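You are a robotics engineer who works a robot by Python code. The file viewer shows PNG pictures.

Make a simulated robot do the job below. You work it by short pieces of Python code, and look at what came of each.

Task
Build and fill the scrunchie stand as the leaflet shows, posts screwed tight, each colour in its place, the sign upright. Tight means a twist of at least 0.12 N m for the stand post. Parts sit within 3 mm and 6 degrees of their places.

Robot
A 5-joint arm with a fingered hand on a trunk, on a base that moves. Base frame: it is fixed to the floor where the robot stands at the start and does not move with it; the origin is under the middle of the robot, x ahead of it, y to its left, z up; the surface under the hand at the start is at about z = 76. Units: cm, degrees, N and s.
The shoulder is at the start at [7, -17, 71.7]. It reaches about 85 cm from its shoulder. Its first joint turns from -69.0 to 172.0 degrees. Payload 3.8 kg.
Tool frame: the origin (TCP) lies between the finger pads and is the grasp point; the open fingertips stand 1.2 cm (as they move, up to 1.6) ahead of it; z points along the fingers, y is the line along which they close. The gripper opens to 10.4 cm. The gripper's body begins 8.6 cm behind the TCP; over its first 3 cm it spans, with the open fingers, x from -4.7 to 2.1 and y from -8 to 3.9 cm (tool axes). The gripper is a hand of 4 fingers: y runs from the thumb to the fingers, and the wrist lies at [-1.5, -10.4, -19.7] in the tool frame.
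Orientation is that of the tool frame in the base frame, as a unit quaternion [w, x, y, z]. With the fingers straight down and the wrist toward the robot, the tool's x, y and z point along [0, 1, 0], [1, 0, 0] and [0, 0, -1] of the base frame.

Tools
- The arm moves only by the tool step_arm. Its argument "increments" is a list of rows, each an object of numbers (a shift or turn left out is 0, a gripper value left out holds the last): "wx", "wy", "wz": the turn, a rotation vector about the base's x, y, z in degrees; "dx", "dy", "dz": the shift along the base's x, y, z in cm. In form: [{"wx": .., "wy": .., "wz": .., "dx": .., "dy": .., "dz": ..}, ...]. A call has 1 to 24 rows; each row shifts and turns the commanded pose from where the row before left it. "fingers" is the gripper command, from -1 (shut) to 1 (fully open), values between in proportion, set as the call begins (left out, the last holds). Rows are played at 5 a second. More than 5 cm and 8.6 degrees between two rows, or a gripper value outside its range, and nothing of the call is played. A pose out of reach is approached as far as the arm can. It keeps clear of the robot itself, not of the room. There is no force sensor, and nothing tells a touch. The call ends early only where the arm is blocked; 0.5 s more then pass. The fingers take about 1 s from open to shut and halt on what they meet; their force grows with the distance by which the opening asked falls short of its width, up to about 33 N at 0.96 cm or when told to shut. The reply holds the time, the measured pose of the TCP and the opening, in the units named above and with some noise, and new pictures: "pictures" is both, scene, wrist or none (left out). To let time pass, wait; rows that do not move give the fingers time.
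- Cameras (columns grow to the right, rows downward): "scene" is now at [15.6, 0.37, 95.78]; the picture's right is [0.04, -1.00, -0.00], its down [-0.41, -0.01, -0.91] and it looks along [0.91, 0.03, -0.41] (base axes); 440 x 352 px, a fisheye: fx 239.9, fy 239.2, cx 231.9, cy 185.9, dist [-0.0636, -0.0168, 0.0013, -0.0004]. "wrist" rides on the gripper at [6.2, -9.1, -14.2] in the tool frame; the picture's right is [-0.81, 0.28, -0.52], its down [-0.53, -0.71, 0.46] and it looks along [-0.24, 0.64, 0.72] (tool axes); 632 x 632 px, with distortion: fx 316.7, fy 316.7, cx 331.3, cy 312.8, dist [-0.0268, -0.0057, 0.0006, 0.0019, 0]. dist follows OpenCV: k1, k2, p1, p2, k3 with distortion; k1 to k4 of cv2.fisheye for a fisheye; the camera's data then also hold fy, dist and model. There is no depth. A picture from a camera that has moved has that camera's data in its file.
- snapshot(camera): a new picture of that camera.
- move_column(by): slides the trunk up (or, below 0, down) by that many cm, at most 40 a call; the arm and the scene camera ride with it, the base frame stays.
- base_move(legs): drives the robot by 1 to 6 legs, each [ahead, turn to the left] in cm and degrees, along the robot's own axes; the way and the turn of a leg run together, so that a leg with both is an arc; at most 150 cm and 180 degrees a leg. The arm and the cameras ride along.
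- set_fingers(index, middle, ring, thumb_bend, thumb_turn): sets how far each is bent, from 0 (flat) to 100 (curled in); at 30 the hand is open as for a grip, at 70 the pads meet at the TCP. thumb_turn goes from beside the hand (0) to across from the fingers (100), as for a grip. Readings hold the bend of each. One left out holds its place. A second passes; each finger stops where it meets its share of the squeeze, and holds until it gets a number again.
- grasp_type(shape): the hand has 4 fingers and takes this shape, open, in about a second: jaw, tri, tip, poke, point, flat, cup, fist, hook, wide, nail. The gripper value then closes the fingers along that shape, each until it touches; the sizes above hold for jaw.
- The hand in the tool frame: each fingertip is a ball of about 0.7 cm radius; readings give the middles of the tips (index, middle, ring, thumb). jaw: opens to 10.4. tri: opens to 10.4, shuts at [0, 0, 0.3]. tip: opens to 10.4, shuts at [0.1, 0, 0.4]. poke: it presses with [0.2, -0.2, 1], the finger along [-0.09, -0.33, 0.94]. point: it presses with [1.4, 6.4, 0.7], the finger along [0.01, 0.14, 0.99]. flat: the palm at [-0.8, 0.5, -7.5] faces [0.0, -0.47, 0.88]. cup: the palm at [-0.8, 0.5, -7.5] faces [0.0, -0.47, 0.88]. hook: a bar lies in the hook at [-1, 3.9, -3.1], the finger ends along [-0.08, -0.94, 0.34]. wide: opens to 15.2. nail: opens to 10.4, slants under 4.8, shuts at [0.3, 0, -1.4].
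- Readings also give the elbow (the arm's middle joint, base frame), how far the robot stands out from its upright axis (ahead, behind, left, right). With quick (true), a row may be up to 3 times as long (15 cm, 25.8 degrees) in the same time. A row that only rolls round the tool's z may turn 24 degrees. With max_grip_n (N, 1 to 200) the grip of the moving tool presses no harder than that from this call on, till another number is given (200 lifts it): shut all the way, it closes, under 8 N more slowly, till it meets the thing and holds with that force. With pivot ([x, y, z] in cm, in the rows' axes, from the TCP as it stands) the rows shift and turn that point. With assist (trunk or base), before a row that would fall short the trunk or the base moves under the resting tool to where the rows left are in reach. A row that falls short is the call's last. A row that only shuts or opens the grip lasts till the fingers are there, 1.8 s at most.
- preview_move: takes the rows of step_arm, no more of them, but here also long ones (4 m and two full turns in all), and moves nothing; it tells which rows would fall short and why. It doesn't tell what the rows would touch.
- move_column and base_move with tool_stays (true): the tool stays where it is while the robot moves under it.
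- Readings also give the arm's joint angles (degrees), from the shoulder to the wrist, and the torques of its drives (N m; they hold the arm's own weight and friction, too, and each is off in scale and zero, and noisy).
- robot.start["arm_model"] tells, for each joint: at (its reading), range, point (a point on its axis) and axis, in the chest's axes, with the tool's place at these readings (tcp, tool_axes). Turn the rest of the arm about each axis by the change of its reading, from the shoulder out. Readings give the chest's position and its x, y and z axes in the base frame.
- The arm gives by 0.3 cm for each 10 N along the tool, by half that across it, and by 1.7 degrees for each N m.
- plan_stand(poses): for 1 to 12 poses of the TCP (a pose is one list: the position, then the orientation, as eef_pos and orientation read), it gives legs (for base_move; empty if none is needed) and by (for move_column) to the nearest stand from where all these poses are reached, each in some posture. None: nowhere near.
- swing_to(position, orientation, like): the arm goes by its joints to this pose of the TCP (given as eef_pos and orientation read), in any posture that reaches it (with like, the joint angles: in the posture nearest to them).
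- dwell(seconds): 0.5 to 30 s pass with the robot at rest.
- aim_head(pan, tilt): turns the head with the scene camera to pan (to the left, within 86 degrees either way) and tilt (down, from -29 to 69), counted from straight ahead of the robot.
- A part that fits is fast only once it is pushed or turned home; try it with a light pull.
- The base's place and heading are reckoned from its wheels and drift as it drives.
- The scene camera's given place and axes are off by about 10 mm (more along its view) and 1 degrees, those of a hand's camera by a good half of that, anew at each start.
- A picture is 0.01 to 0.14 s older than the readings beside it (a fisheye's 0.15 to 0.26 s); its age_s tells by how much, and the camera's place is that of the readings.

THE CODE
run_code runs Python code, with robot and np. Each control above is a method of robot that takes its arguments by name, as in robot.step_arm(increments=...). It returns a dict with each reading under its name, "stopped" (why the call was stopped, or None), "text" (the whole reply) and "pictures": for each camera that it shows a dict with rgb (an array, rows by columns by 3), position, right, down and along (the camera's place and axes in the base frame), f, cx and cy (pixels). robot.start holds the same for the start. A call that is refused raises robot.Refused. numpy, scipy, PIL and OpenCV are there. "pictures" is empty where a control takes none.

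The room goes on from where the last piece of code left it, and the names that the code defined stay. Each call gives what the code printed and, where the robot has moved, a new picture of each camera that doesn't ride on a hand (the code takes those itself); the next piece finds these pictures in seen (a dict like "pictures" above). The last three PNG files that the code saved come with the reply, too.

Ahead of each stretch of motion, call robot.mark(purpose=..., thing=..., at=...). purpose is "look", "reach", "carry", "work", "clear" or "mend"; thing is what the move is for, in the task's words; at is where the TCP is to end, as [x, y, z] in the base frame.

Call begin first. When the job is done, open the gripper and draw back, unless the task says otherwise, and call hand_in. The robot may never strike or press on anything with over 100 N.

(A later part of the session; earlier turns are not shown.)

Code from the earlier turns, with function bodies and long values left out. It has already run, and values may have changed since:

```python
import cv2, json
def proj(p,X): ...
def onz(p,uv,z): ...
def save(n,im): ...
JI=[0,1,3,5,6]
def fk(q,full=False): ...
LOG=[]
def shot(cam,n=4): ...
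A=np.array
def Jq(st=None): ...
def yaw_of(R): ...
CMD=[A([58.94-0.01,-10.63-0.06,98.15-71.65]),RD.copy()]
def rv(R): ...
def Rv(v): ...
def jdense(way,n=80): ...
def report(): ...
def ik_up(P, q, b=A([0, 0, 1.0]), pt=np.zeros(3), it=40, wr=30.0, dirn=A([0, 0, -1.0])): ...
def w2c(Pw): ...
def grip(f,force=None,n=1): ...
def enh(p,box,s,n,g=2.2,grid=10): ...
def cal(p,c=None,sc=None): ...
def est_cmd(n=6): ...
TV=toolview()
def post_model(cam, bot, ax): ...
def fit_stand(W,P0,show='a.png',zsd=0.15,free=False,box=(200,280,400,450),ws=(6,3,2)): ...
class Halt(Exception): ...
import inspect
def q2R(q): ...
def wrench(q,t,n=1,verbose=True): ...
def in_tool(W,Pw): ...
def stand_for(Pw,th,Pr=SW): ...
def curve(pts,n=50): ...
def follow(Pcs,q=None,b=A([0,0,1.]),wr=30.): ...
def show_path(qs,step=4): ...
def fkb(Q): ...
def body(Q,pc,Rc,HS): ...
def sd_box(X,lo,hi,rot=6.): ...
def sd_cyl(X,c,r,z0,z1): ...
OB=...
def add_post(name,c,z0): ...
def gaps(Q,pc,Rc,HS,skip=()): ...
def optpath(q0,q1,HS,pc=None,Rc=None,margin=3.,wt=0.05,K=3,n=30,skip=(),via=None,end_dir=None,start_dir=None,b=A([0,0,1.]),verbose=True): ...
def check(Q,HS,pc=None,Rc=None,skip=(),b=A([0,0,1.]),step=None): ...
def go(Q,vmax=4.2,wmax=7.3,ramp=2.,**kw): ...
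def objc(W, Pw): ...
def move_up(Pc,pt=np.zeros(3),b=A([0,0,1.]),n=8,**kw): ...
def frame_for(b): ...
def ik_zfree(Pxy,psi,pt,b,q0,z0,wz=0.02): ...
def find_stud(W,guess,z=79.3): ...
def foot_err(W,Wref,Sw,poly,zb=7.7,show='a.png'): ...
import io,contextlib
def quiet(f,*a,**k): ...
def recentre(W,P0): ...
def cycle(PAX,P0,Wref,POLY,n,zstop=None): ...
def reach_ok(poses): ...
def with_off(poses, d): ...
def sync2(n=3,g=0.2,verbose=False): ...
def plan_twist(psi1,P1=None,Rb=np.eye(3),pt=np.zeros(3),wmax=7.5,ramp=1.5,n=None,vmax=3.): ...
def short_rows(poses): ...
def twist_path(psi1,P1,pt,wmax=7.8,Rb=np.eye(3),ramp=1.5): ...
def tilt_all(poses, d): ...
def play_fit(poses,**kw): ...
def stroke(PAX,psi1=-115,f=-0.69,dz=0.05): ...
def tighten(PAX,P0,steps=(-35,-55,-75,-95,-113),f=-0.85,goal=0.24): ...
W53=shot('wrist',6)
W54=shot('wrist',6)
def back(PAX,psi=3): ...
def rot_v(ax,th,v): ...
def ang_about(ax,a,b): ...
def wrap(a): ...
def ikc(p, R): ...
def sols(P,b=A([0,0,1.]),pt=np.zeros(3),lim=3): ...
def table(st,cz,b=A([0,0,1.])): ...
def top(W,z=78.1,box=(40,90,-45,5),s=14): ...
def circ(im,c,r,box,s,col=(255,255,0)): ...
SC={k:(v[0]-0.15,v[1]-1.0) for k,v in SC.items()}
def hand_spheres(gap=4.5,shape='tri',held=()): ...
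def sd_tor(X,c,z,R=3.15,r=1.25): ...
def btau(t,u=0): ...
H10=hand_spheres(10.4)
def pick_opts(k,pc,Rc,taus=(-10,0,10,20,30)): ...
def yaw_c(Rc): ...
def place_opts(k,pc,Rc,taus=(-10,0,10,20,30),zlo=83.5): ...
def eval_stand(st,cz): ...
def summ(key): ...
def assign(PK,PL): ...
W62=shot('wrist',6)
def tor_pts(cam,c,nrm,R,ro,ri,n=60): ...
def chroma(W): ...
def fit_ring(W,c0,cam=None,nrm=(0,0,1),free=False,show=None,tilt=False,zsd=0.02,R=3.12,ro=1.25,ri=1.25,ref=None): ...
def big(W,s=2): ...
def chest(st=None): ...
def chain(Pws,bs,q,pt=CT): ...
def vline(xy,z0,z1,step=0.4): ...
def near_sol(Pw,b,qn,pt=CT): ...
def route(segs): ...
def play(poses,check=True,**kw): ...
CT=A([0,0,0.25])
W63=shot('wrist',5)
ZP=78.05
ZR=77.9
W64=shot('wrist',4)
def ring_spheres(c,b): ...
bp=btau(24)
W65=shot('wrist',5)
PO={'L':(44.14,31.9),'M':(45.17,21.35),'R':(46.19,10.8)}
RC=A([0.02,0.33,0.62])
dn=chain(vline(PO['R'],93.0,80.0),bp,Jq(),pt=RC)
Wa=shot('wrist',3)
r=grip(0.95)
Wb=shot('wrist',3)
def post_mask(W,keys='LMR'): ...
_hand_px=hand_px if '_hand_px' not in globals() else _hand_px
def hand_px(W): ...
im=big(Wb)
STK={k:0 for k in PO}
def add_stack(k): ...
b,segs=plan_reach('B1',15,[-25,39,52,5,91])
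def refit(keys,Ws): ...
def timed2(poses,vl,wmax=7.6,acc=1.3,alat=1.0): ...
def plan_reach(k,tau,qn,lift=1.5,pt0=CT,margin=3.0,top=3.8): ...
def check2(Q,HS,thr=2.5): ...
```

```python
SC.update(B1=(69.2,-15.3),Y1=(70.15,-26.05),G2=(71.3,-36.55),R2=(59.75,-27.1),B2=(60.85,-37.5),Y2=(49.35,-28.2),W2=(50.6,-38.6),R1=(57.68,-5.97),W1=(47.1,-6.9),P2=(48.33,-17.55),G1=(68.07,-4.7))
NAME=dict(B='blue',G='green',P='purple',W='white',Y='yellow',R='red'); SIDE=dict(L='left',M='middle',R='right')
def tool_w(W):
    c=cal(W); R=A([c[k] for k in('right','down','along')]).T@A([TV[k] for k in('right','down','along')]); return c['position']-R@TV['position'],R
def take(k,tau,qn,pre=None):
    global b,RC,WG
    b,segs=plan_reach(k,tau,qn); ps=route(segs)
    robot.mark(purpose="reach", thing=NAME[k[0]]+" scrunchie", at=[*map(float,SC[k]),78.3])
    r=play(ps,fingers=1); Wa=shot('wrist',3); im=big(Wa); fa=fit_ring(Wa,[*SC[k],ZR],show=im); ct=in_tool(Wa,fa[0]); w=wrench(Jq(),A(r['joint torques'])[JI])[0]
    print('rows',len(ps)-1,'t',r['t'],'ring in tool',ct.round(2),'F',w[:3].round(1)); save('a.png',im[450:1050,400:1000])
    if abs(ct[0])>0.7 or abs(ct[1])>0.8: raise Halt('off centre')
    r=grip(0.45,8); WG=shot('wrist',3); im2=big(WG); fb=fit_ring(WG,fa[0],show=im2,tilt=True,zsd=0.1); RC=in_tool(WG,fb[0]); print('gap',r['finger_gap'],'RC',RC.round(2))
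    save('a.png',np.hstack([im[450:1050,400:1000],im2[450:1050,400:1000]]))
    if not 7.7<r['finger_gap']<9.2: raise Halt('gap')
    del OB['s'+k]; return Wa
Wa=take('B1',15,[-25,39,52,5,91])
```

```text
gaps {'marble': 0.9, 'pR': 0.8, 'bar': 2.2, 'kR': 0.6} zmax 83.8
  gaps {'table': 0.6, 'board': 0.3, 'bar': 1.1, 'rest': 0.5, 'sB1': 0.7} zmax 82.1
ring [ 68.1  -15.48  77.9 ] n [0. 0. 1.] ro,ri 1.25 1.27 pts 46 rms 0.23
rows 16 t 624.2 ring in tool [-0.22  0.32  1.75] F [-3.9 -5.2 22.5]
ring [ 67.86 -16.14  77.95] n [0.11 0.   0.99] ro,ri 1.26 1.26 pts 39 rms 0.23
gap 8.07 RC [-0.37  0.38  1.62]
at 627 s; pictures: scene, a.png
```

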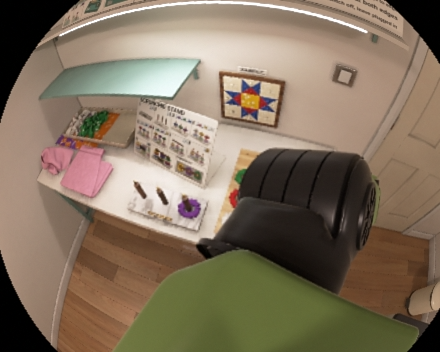

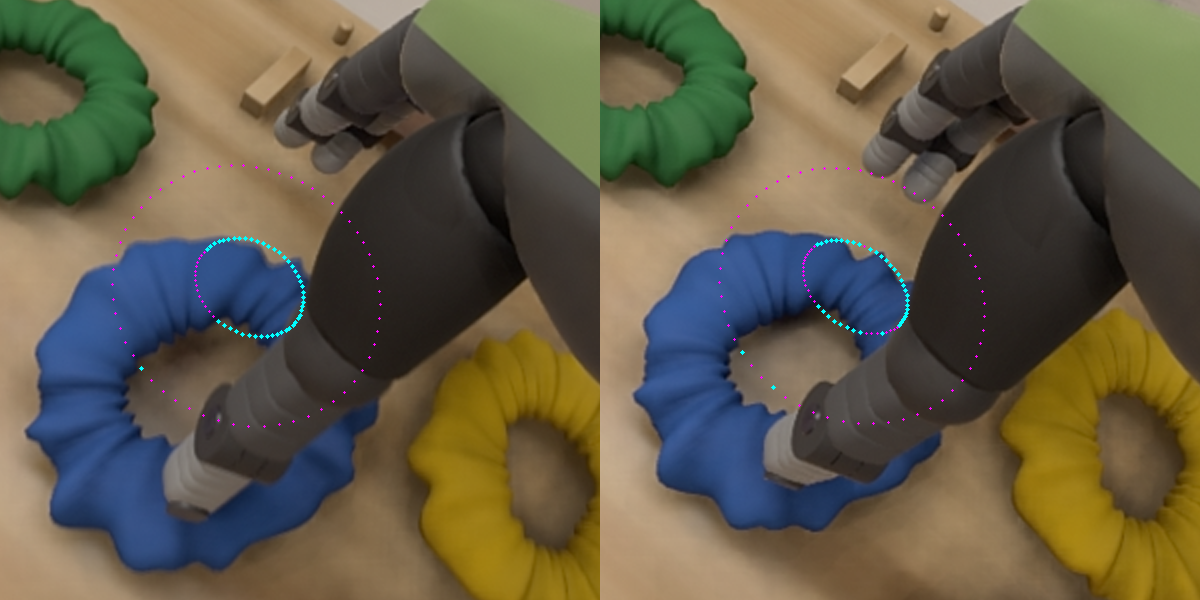

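```python
for s in LOG[-3:]: print(s['t'],s['eef_pos'],s['finger_gap'],A(s['joint angles'])[JI],s['chest position'],s['robot x, y, heading'])
pc,Rc=chest(); print('cmd',(pc+Rc@CMD[0]).round(2)); report()
for W in (Wa,WG):
    im=big(W); g=onz(cal(W),A([[305,425]]),ZR)[0]; print(g); fit_ring(W,g,show=im); fit_ring(W,[*SC['G1'],ZR],show=im); fit_ring(W,[*SC['Y1'],ZR],show=im)
save('a.png',im)
print(est_cmd(3)[0])
```

```text
620.5 [46.19, 10.54, 80.4] 9.65 [-10.8  15.9  76.5 -24.6  59.9] [9.82, -26.07, 144.46] [9.94, -26.07, 79.6]
624.2 [67.99, -15.62, 79.66] 9.84 [-30.5  41.3  59.5  -4.1  91.7] [9.82, -26.14, 144.52] [9.94, -26.07, 79.6]
626.6 [67.45, -16.17, 79.6] 8.07 [-31.7  41.4  60.6  -4.6  92.6] [9.67, -26.14, 144.52] [9.94, -26.07, 79.6]
cmd [ 69.23 -15.37  78.34]
meas-cmd [-1.11  1.6   1.26] [ 1.6  0.9 -0.1] meas-fk [0.01 0.16 0.06] [-0.2 -0.1 -0.1] yaw 22.0 z axis [-0.127  0.23  -0.965]
[ 64.43482267 -17.02243437  77.9       ]
ring [ 64.46 -16.51  77.9 ] n [-0.  0.  1.] ro,ri 1.35 1.25 pts 77 rms 0.17
ring [67.9 -5.1 77.9] n [ 0. -0.  1.] ro,ri 1.23 1.26 pts 112 rms 0.2
ring [ 70.03 -26.29  77.9 ] n [-0. -0.  1.] ro,ri 1.27 1.27 pts 90 rms 0.15
[ 64.06777494 -17.52265423  77.9       ]
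ring [ 64.59 -16.56  77.9 ] n [0. 0. 1.] ro,ri 1.19 1.25 pts 87 rms 0.19
ring [68.01 -5.1  77.9 ] n [ 0. -0.  1.] ro,ri 1.22 1.27 pts 111 rms 0.2
ring [ 70.16 -26.21  77.9 ] n [-0. -0.  1.] ro,ri 1.27 1.27 pts 87 rms 0.16
[ 69.23719394 -15.35407576  78.3501602 ]
at 627 s; pictures: scene, a.png
```

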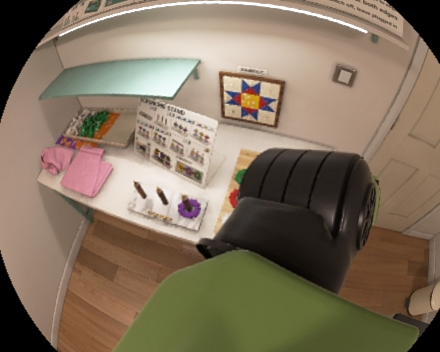

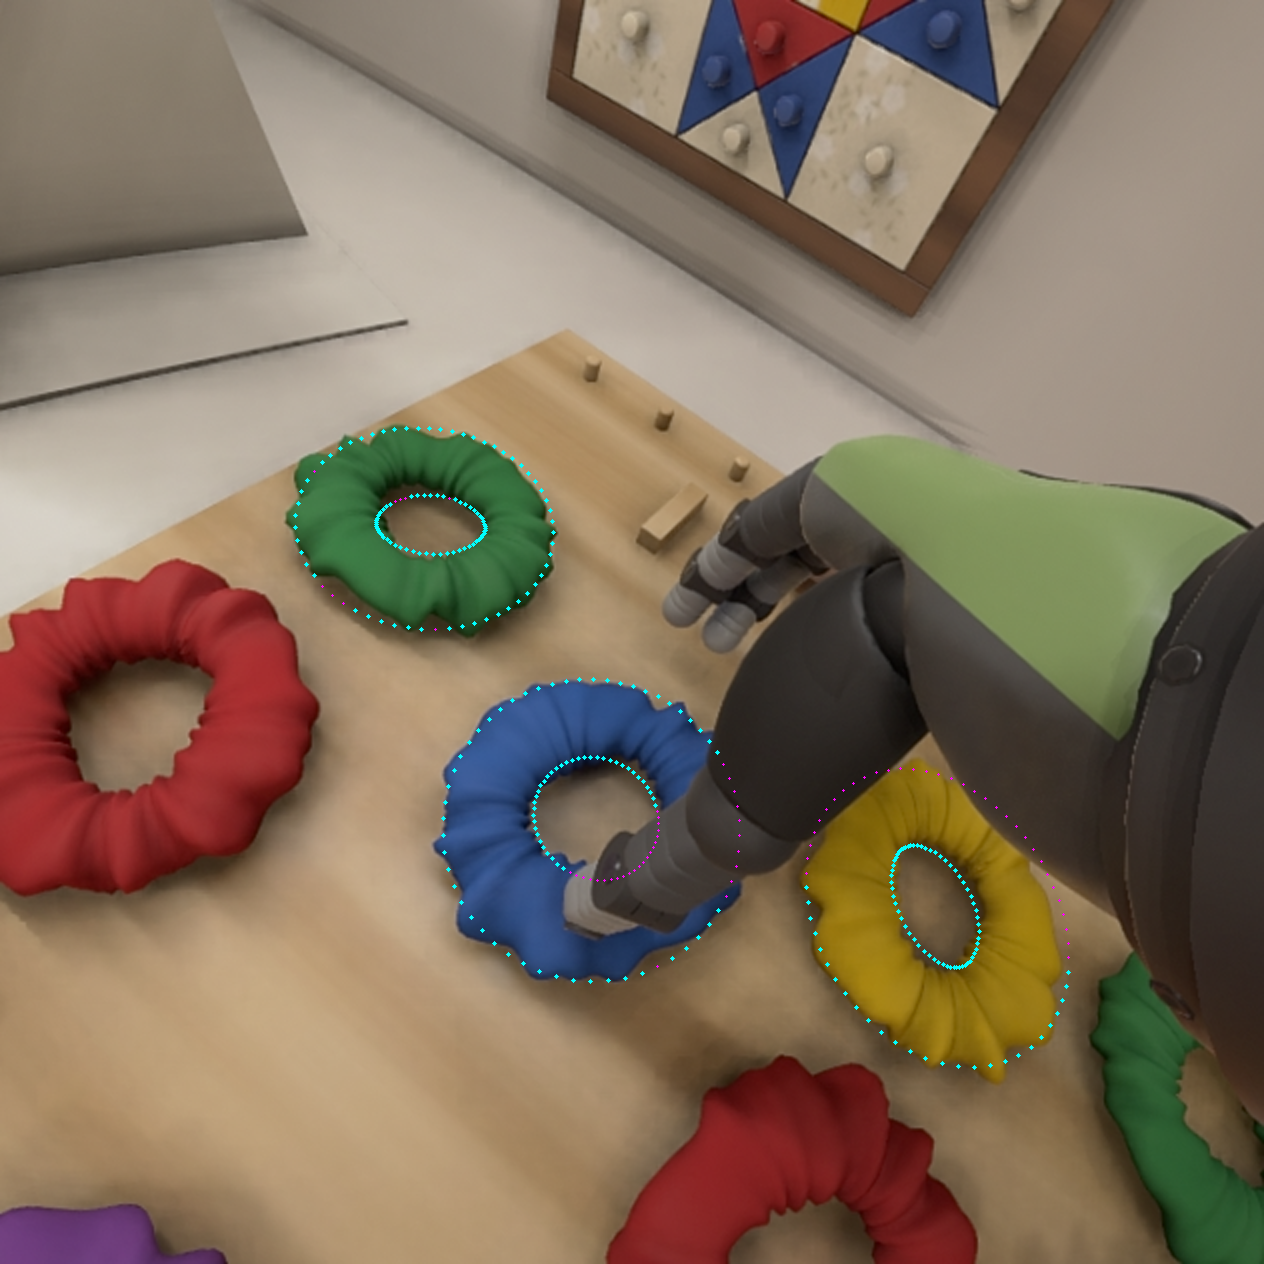

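```python
def overlay(W,cs,box,s=4):
    x0,y0,x1,y1=box; im=enh(W,box,s,'t.png',g=1.8,grid=0)
    for c_,col in cs:
        U,_,_,_=tor_pts(cal(W),A([*c_,ZR]),[0,0,1.],3.12,1.25,1.25,n=90)
        for u in U: cv2.circle(im,(int((u[0]-x0+.5)*s),int((u[1]-y0+.5)*s)),1,col,-1)
    return im
cs=[((69.2,-15.3),(0,255,255)),((64.5,-16.55),(255,0,255))]
save('a.png',np.hstack([overlay(W63,cs,(330,240,500,420)),overlay(W64,cs,(330,240,500,420))]))
save('b.png',overlay(W65,cs,(450,380,632,560),5))
Wp=take.__globals__['Wa']
pc,Rc=chest()
```

```text
at 627 s; pictures: a.png, t.png, b.png
```

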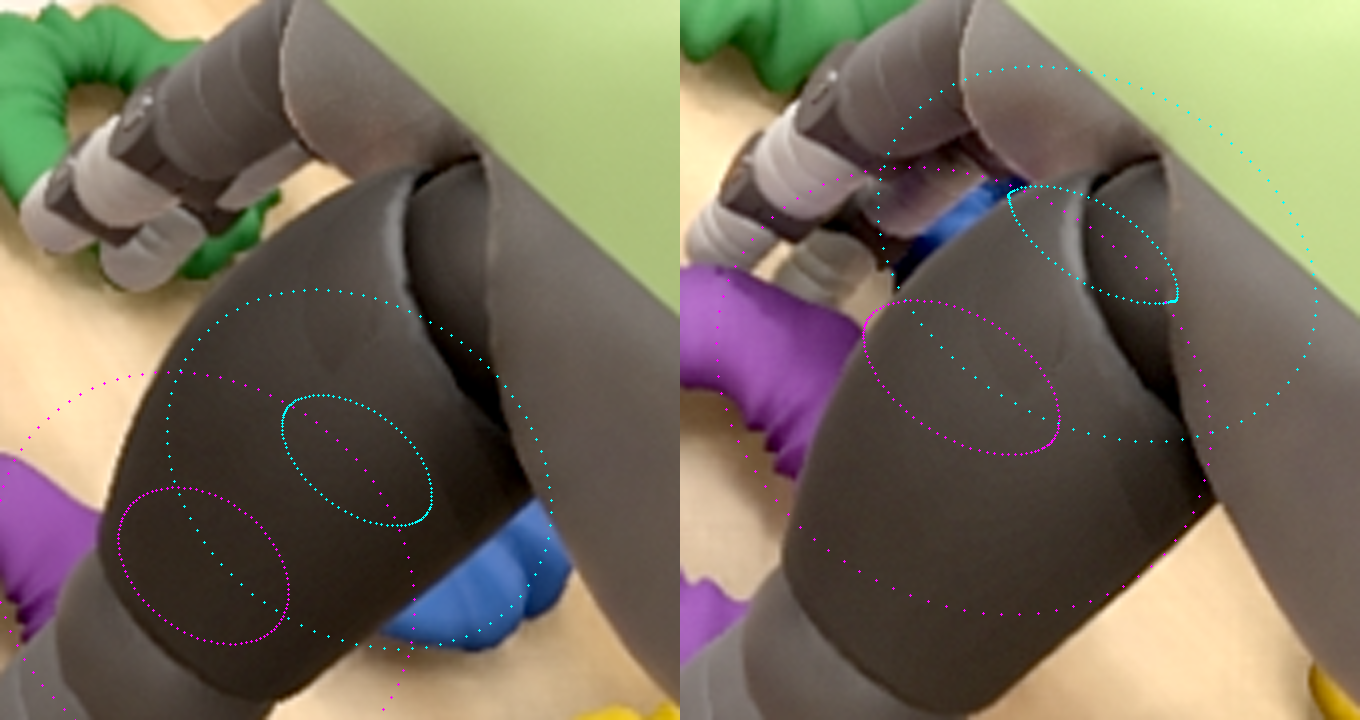

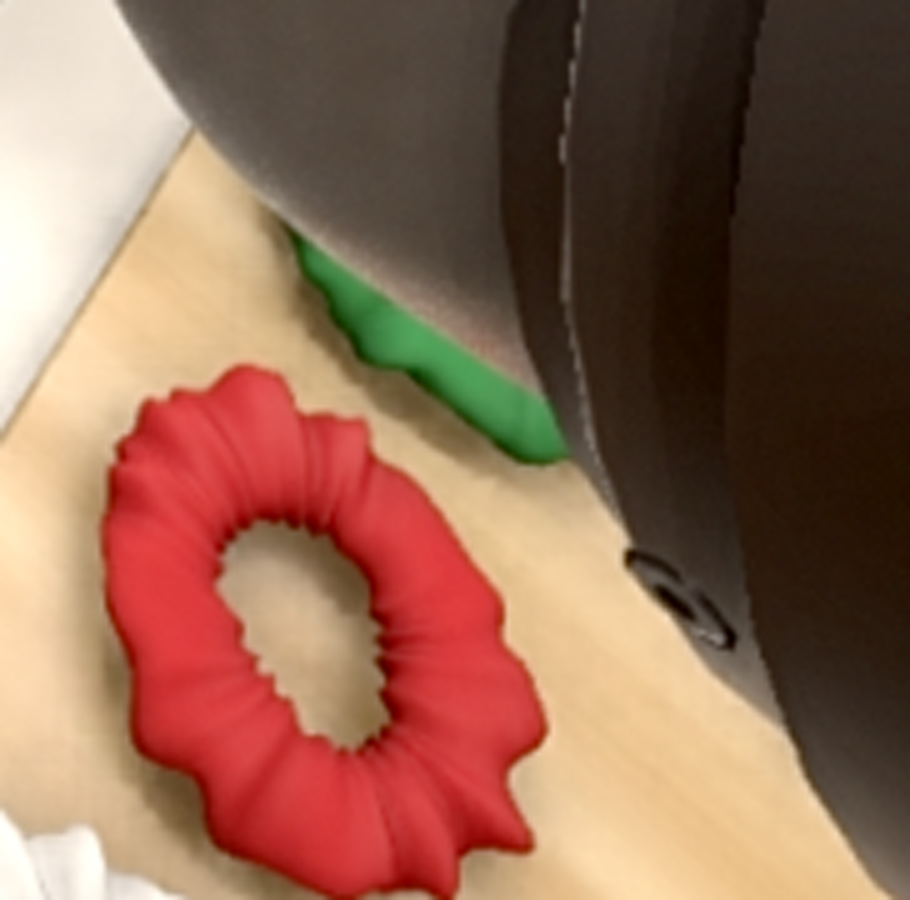

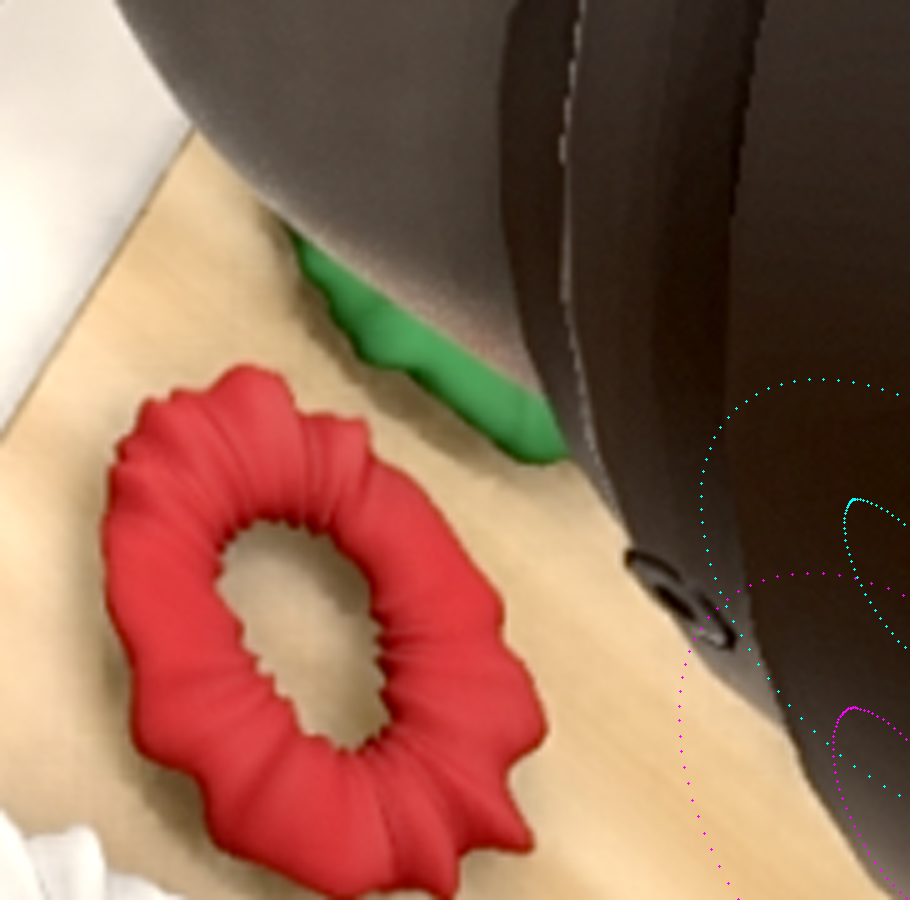

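```python
SC['B1']=(64.55,-16.55); OB['sB1']=lambda X:sd_tor(X,SC['B1'],78.05); SC['G1']=(68.0,-4.95); SC['Y1']=(70.12,-26.2)
robot.mark(purpose="mend", thing="blue scrunchie", at=[64.5,-16.5,83.5])
pc,Rc=chest(); q0=chain([pc+Rc@(CMD[0]+CMD[1]@CT)],b,Jq())[0]
up=chain(vline((69.0,-15.4),79.0,82.0),b,q0); ps=[tuple(CMD)]+[fk(q) for q in up[2::3]]+[fk(up[-1])]; r=play(ps)
def opts(k,taus=(0,5,10,15,20,25)):
    pc,Rc=chest()
    for t in taus:
        for a,q,s in sols(w2c([*SC[k],ZP]),btau(t),CT):
            g,_,_=gaps(q[None],pc,Rc,H10,skip=('s'+k,'board','table')); n=min(g,key=lambda n:g[n].min()); print(k,'tau',t,'yaw',round(wrap(a+79.5)),q.round(0),round(s,2),n,g[n].min().round(1))
opts('B1')
b=btau(15); qp=near_sol([*SC['B1'],ZP],b,Jq()); hv=chain(vline(SC['B1'],ZP,ZP+5.3),b,qp)[-1]
r=play(route([(jdense([Jq(),hv],10),3)]),fingers=1); W=shot('wrist',4); im=big(W); f=fit_ring(W,[*SC['B1'],ZR],show=im); save('a.png',im[450:1150,300:1000]); print(r['fingertips']); report()
```

```text
B1 tau 0 yaw -39 [-16.  32.  67. -71. 122.] 0.3 sY1 0.3
B1 tau 0 yaw 47 [-33.  39.  65.  -6.  62.] 0.36 sR2 1.1
B1 tau 5 yaw -48 [-15.  31.  67. -72. 132.] 0.31 sY1 0.0
B1 tau 5 yaw 41 [-33.  39.  64.  -4.  70.] 0.38 sR2 1.5
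B1 tau 10 yaw -60 [-13.  30.  65. -75. 144.] 0.34 sY1 0.2
B1 tau 10 yaw 37 [-32.  39.  61.  -0.  76.] 0.43 sR2 1.8
B1 tau 15 yaw -72 [-10.  29.  62. -79. 155.] 0.38 sY1 0.0
B1 tau 15 yaw 34 [-32.  39.  58.   5.  81.] 0.51 sR2 2.1
B1 tau 20 yaw -85 [ -6.  28.  57. -82. 166.] 0.41 sY1 0.5
B1 tau 20 yaw 32 [-31.  38.  54.  11.  85.] 0.6 sR2 2.0
B1 tau 25 yaw 30 [-29.  37.  48.  18.  88.] 0.7 sR2 2.0
ring [ 64.45 -16.37  77.9 ] n [0. 0. 1.] ro,ri 1.2 1.26 pts 78 rms 0.17
[[0.92, 5.94, 0.3], [-0.95, 5.83, 0.38], [-2.46, -0.77, -5.52], [-0.02, -5.99, 0.23]]
meas-cmd [ 0.08 -0.02  0.03] [ 0.2 -0.   0.2] meas-fk [ 0.01 -0.08 -0.04] [ 0.   0.1 -0. ] yaw 45.1 z axis [-0.186  0.184 -0.965]
at 631 s; pictures: scene, a.png
```

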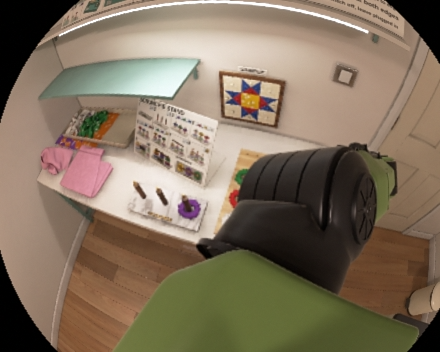

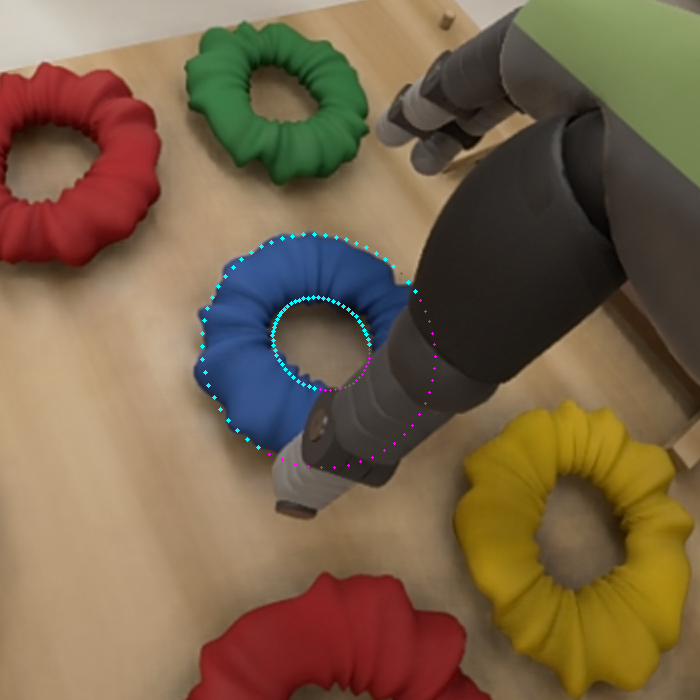

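```python
def fit_q(W,c0,**k):
    buf=io.StringIO()
    with contextlib.redirect_stdout(buf): f=fit_ring(W,c0,**k)
    t=buf.getvalue(); print(t.strip())
    if f is None: raise Halt('ring not seen')
    return f[0],f[1],int(t.split('pts')[1].split()[0]),float(t.split('rms')[1])
def down_grip(k):
    global RC,WG,BR
    pc,Rc=chest(); p0=pc+Rc@(CMD[0]+CMD[1]@CT); tg=A(SC[k])
    Pl=[A([*(tg+(p0[:2]-tg)*max(0,1-(p0[2]-z)/2.0)),z]) for z in np.linspace(p0[2],ZP,14)]
    dn=chain(Pl,b,Jq()); check2(dn,H10,1.0)
    r=play(route([(dn,1.7)])); Wa=shot('wrist',2); im=big(Wa); dz=r['eef_pos'][2]-(pc+Rc@CMD[0])[2]; c,n,pts,rms=fit_q(Wa,[*SC[k],ZR],show=im); ct=in_tool(Wa,c)
    print('dz',round(dz,2),'ring in tool',ct.round(2)); save('a.png',im[450:1050,400:1000])
    if dz>0.45 or abs(ct[0])>0.7 or abs(ct[1])>0.8 or pts<50: raise Halt('off centre')
    r=grip(0.45,8); WG=shot('wrist',3); im2=big(WG); c,n,pts,rms=fit_q(WG,c,show=im2,tilt=True,zsd=0.1); RC=in_tool(WG,c); print('gap',r['finger_gap'],'RC',RC.round(2),'t',r['t'])
    save('a.png',np.hstack([im[450:1050,400:1000],im2[450:1050,400:1000]]))
    if not 7.7<r['finger_gap']<9.2: raise Halt('gap')
    del OB['s'+k]
SC['B1']=tuple(f[0][:2]); robot.mark(purpose="reach", thing="blue scrunchie", at=[64.5,-16.4,78.3]); down_grip('B1')
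```

```text
gaps {'table': 0.6, 'board': 0.3, 'sB1': 0.7} zmax 83.7
ring [ 64.65 -16.41  77.9 ] n [-0.  0.  1.] ro,ri 1.25 1.27 pts 64 rms 0.16
dz 0.08 ring in tool [-0.26  0.01  0.64]
ring [ 64.8  -16.25  77.93] n [-0.07  0.15  0.99] ro,ri 1.26 1.25 pts 65 rms 0.12
gap 8.19 RC [-0.23  0.23  0.62] t 634.6
at 635 s; pictures: scene, a.png
```

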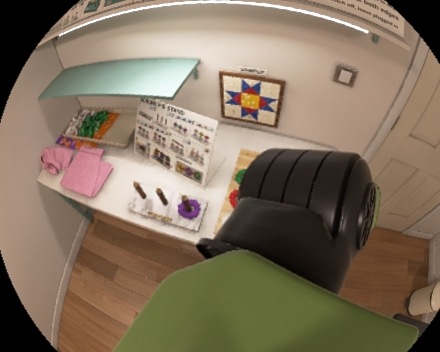

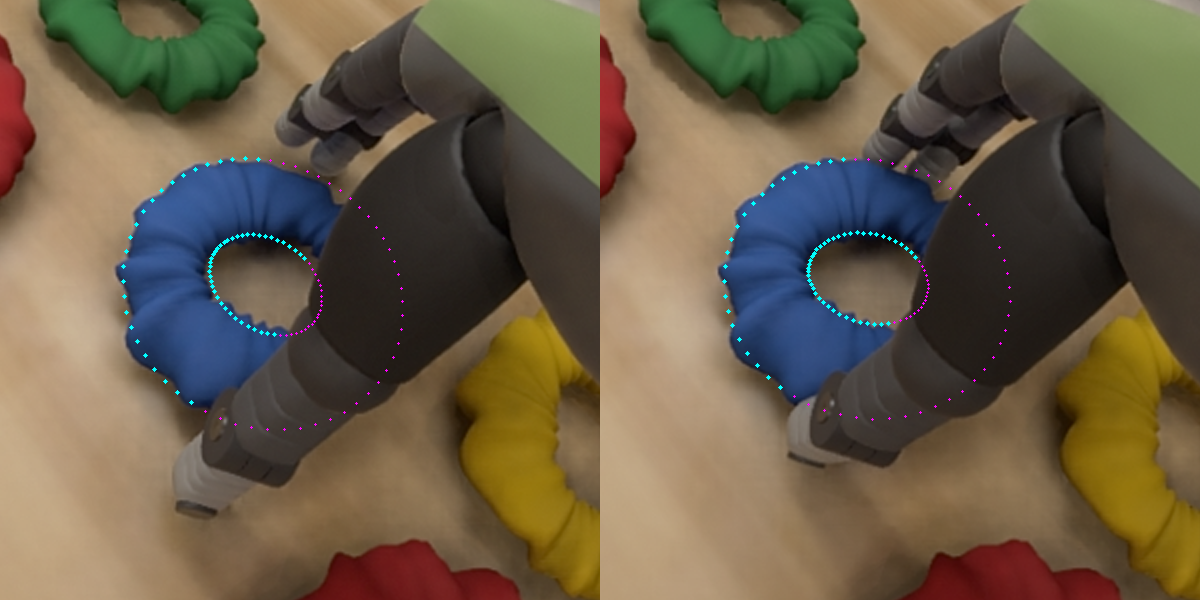

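```python
QPL={'L':[25,8,70,-50,45],'M':[0,15,95,-55,50],'R':[-18,24,110,-54,65]}
def carry(k,p,taup):
    global bp,WH,RC
    pc,Rc=chest(); HR=hand_spheres(8.3,held=ring_spheres(RC,b)); p0=pc+Rc@(CMD[0]+CMD[1]@CT)
    up=chain(vline(p0[:2],p0[2],p0[2]+3.0),b,Jq()); bp=btau(taup); qt=near_sol([*PO[p],93.8],bp,QPL[p],pt=RC)
    Qf=optpath(up[-1],qt,HR,wt=0.02,b=b,margin=3.2,start_dir=[0,0,1],K=4,n=36,verbose=False); g=check2(Qf,HR,3.0)
    if g<1.2: raise Halt('clearance')
    ps=route([(up,2.5),(Qf,4.3)]); robot.mark(purpose="carry", thing=NAME[k[0]]+" scrunchie to the "+SIDE[p]+" post", at=[*PO[p],83.0])
    r=play(ps); WH=shot('wrist',4); pt,Rt=tool_w(WH); im=big(WH); print('rows',len(ps)-1,'gap',r['finger_gap'],'t',r['t'],'meas-cmd',(A(r['eef_pos'])-pc-Rc@CMD[0]).round(2))
    c,n,pts,rms=fit_q(WH,pt+Rt@RC,nrm=-Rt@b,show=im,zsd=0.05); rc=in_tool(WH,c); print('RC now',rc.round(2))
    for kk in PO:
        for z in (88.55,90.9): u=proj(cal(WH),[*PO[kk],z])[0]; cv2.drawMarker(im,(int(2*u[0]+1),int(2*u[1]+1)),(255,0,0),cv2.MARKER_CROSS,12,1)
    save('b.png',im[200:1200,150:1150])
    if r['finger_gap']<7.55: raise Halt('lost?')
    if pts>40 and np.linalg.norm(rc-RC)<0.7: RC=(RC+rc)/2
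def put(k,p,cmin=0.75):
    global WP
    pc,Rc=chest(); zr=79.25+2.3*STK[p]; Pl=vline(PO[p],93.0,zr+0.55,0.25); dn=chain(Pl,bp,Jq(),pt=RC)
    g,_,_=gaps(A(dn),pc,Rc,H10,skip=('k'+p,)); m=np.min([v.min(1)+(0.5 if n[0]=='k' else 0) for n,v in g.items()],0); bad=np.nonzero(m<cmin)[0]; n=len(dn) if not len(bad) else bad[0]; dn=dn[:n]
    print('release z',round(Pl[n-1][2],2),'rest',zr,'yaw',round(yaw_of(Rc@fk(dn[-1])[1])))
    r=play(route([(jdense([Jq(),dn[0]],4),1.5),(dn,2.2)])); Wa=shot('wrist',2); dz=r['eef_pos'][2]-(pc+Rc@CMD[0])[2]; print('gap',r['finger_gap'],'dz',round(dz,2),'F',wrench(Jq(),A(r['joint torques'])[JI])[0][:3].round(1))
    if dz>0.5: save('c.png',big(Wa)[300:1100,200:1000]); raise Halt('blocked')
    robot.mark(purpose="clear", thing=NAME[k[0]]+" scrunchie", at=[*PO[p],float(Pl[n-1][2]+2)])
    r=grip(1.0); WP=shot('wrist',3); WP['pm']=True; im=big(WP); add_stack(p)
    try: c,_,_,_=fit_q(WP,[*PO[p],zr],show=im,zsd=0.1); print('off post',(c[:2]-PO[p]).round(2),'t',r['t'])
    except Halt as e: print(e)
    save('c.png',np.hstack([big(Wa)[300:1100,200:1000],im[300:1100,200:1000]]))
RC=A([-0.18,0.2,0.62]); carry('B1','L',19)
```

```text
gaps {'pL': 2.5, 'board': 2.7} zmax 96.5
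rows 18 gap 8.24 t 638.8 meas-cmd [-0.03  0.    0.17]
ring [44.11 31.77 93.92] n [ 0.05 -0.06  1.  ] ro,ri 1.24 1.25 pts 61 rms 0.17
RC now [-0.32  0.11  0.58]
at 639 s; pictures: scene, b.png
```

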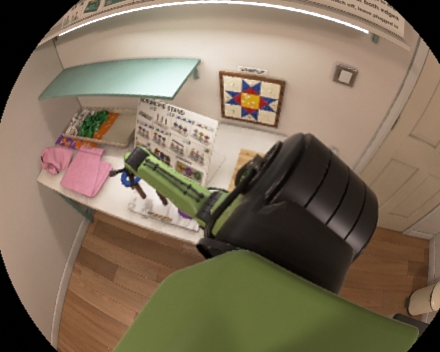

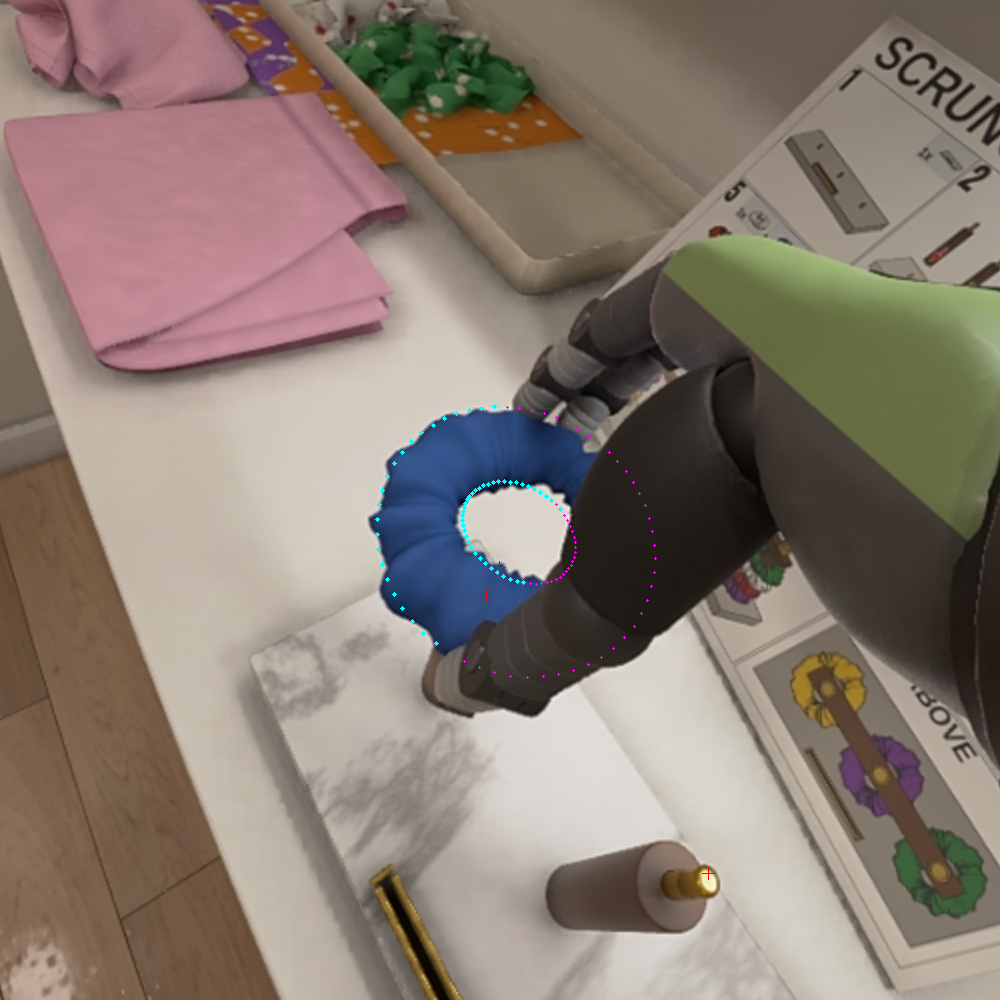

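```python
fM=fit_stand(WH,[*PO['M'],78.1],show=None,zsd=0.15,ws=(5,3,2,1.5)); d=fM[:2]-A(PO['M']); print(d)
if np.linalg.norm(d)<0.5: PO['L']=tuple(A(PO['L'])+0.8*d)
put('B1','L')
```

```text
standing post foot [44.96 21.24 78.25] lean [-0.1  0.1] res 0.33 94
[-0.20938306 -0.11165679]
Traceback (most recent call last):
  File "code188", line 3, in <module>
    put('B1','L')
    ~~~^^^^^^^^^^
  File "code187", line 18, in put
    pc,Rc=chest(); zr=79.25+2.3*STK[p]; Pl=vline(PO[p],93.0,zr+0.55,0.25); dn=chain(Pl,bp,Jq(),pt=RC)
                                                                              ~~~~~^^^^^^^^^^^^^^^^^^
  File "code174", line 7, in chain
    if ep>0.05 or er>0.3: raise Halt('chain %s %.2f %.2f'%(np.round(P,1),ep,er))
                          ^^^^^^^^^^^^^^^^^^^^^^^^^^^^^^^^^^^^^^^^^^^^^^^^^^^^^^
Halt: chain [44.  31.8 80.6] 0.34 0.02
at 639 s; pictures: none, as the robot has not moved
```

```python
def chain_cut(Pws,b,q,pt):
    qs=[]
    for P in Pws:
        q,ep,er=ik_up(w2c(P),q,b=b,pt=pt,wr=20)
        if ep>0.05 or er>0.3 or q[2]<20: break
        qs.append(q)
    return qs
src=inspect.getsource(put).replace("dn=chain(Pl,bp,Jq(),pt=RC)","dn=chain_cut(Pl,bp,Jq(),RC)"); exec(src); PUT_SRC=src
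put('B1','L')
```

```text
release z 82.85 rest 79.25 yaw 46
gap 8.14 dz 0.13 F [-0.5 -1.  -2.1]
code48:13: RuntimeWarning: invalid value encountered in divide
  pts=A(pts); U=proj(cam,pts); T_=proj(cam,pts+0.01*A(tan))-U; N=np.c_[T_[:,1],-T_[:,0]]; N/=np.linalg.norm(N,axis=1,keepdims=True)
ring [43.98 31.5  79.24] n [0. 0. 1.] ro,ri 1.25 1.25 pts 23 rms 0.13
off post [ 0.   -0.31] t 642.1
at 642 s; pictures: scene, c.png
```

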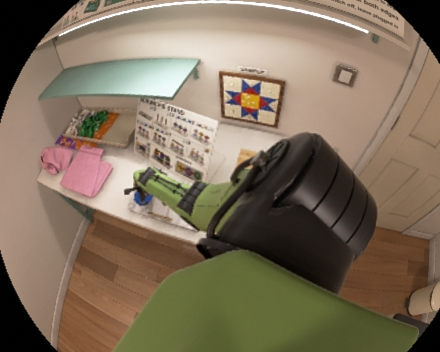

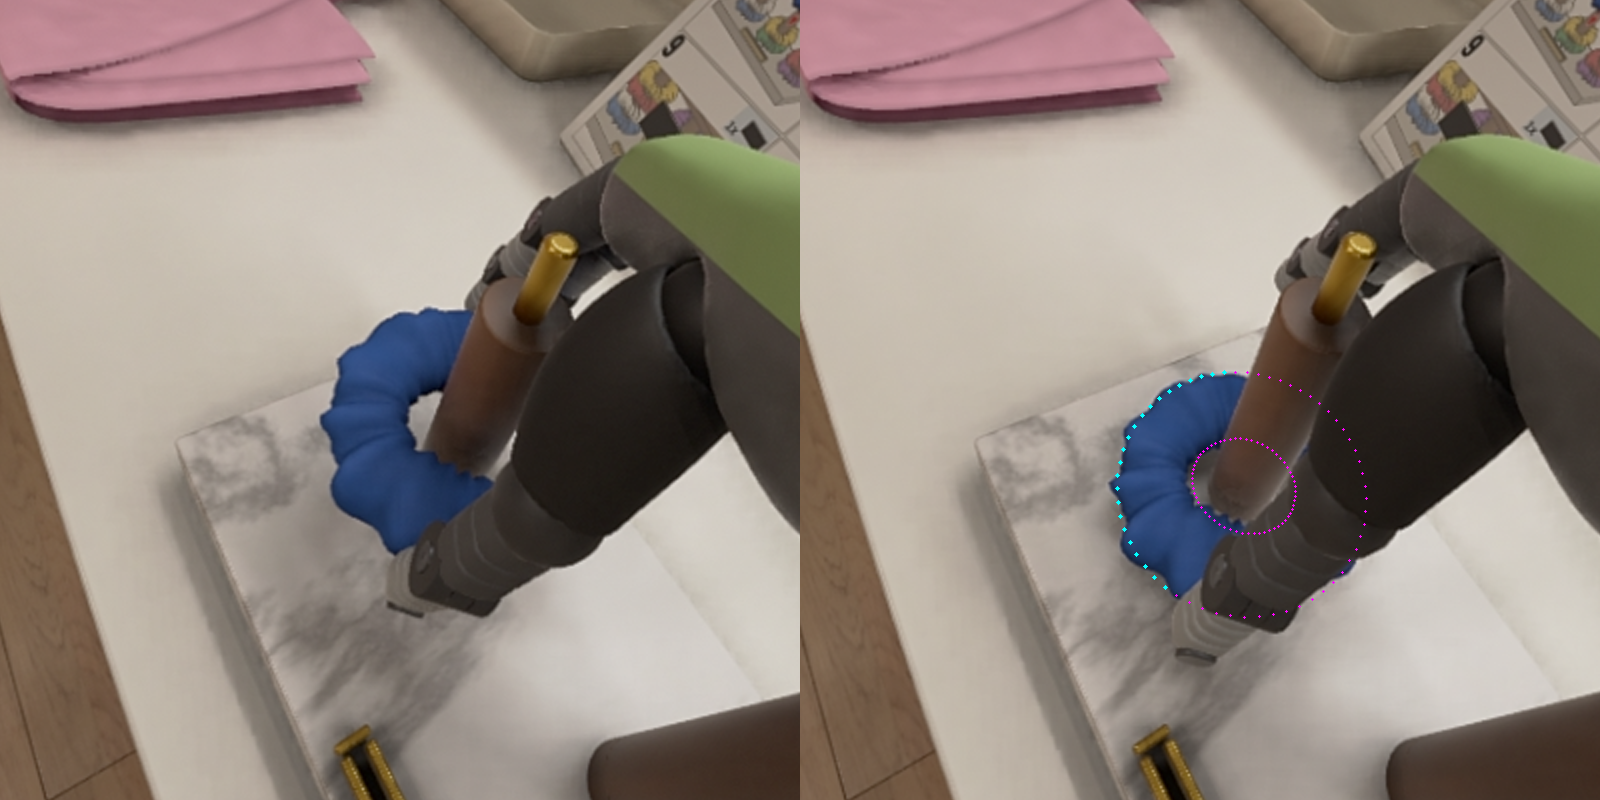

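```python
def hover(k,tau,qn,lift=1.5,margin=3.0,h=5.3):
    global b,WV
    b=btau(tau); qp=near_sol([*SC[k],ZP],b,qn); dn=chain(vline(SC[k],ZP,ZP+h),b,qp)[::-1]
    pc,Rc=chest(); p0=pc+Rc@(CMD[0]+CMD[1]@CT); bc=CMD[1].T@A([0,0,-1.]); up=chain(vline(p0[:2],p0[2],p0[2]+lift),bc,Jq())
    best=None
    for via in (None,[chain_cut(vline(p0[:2],p0[2],94),bc,Jq(),CT)[-1]]):
        Qf=optpath(up[-1],dn[0],H10,wt=0.0,margin=margin,start_dir=[0,0,1],K=4,n=40,verbose=False,via=via); g,p,_=gaps(A(Qf),pc,Rc,H10); m=np.min([v.min(1) for v in g.values()],0)
        d0=np.linalg.norm(p-p[0],axis=1); sc=(m-np.minimum(2.3,m[0]+0.2*d0)).min(); L=np.linalg.norm(np.diff(p,axis=0),axis=1).sum()
        if best is None or sc>best[0]: best=(sc,Qf,L)
        if sc>-0.3: break
    sc,Qf,L=best; check2(Qf,H10,2.8); print('  slack',round(sc,2),'len',round(L))
    if sc<-0.6: raise Halt('clearance')
    ps=route([(up,2.5),(Qf,4.3)]); robot.mark(purpose="reach", thing=NAME[k[0]]+" scrunchie", at=[*map(float,SC[k]),78.3])
    r=play(ps,fingers=1); WV=shot('wrist',4); im=big(WV); c,n,pts,rms=fit_q(WV,[*SC[k],ZR],show=im); print('rows',len(ps)-1,'t',r['t'],'shift',(c[:2]-SC[k]).round(2),'meas-cmd',(A(r['eef_pos'])-pc-Rc@CMD[0]).round(2))
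    save('a.png',im[450:1150,300:1000])
    if pts<55 or np.linalg.norm(c[:2]-SC[k])>1.0: raise Halt('ring fit')
    SC[k]=tuple(c[:2])
opts('G2',(0,5,10,15))
hover('G2',10,[-35,38,55,-40,140])
```

```text
G2 tau 0 yaw -20 [-38.  41.  53. -29. 121.] 0.39 sB2 0.5
G2 tau 0 yaw 35 [-27.  39.  16.  32.  69.] 1.01 sB2 0.9
G2 tau 5 yaw -28 [-38.  40.  54. -30. 131.] 0.4 sB2 1.3
G2 tau 10 yaw -38 [-38.  40.  54. -33. 141.] 0.43 sB2 2.2
G2 tau 15 yaw -49 [-36.  39.  55. -38. 152.] 0.47 sY1 1.3
  gaps {'pL': 1.8} zmax 90.7
  slack 0.0 len 77
ring [ 71.13 -36.63  77.9 ] n [ 0. -0.  1.] ro,ri 1.21 1.25 pts 83 rms 0.18
rows 23 t 647.7 shift [-0.17 -0.08] meas-cmd [-0.11  0.   -0.02]
at 648 s; pictures: scene, a.png
```

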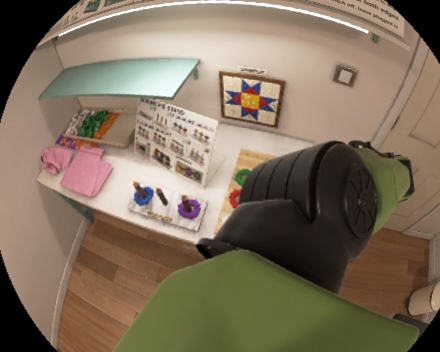

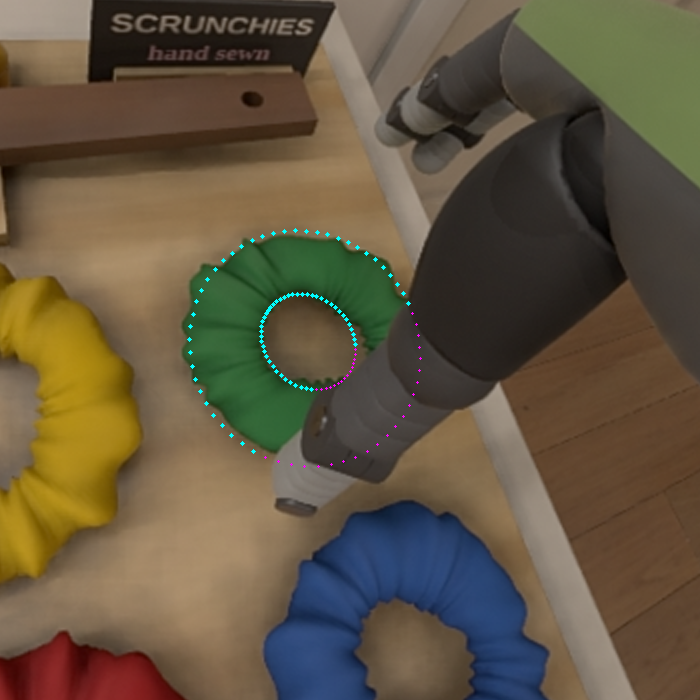

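```python
WSG1=shot('wrist',8); save('w.png',big(WSG1,1.6))
src=inspect.getsource(down_grip).replace("show=im2,tilt=True,zsd=0.1","show=im2,zsd=0.05"); exec(src)
down_grip('G2'); WSG2=WG
carry('G2','M',17)
```

```text
gaps {'table': 0.7, 'board': 0.5, 'sG2': 0.7} zmax 83.7
ring [ 71.28 -36.77  77.9 ] n [0. 0. 1.] ro,ri 1.24 1.25 pts 67 rms 0.16
dz -0.03 ring in tool [ 0.02 -0.03  0.42]
ring [ 71.44 -36.85  77.89] n [0. 0. 1.] ro,ri 1.25 1.25 pts 67 rms 0.17
gap 8.29 RC [0.05 0.13 0.48] t 650.3
  gaps {'pM': 2.4, 'board': 2.9, 'sY1': 2.6, 'sB2': 2.6} zmax 95.8
rows 21 gap 8.3 t 655.3 meas-cmd [-0.   -0.01  0.05]
ring [45.22 21.52 94.  ] n [ 0.08 -0.1   0.99] ro,ri 1.24 1.23 pts 68 rms 0.17
RC now [0.1  0.15 0.49]
at 655 s; pictures: scene, w.png, a.png, b.png
```

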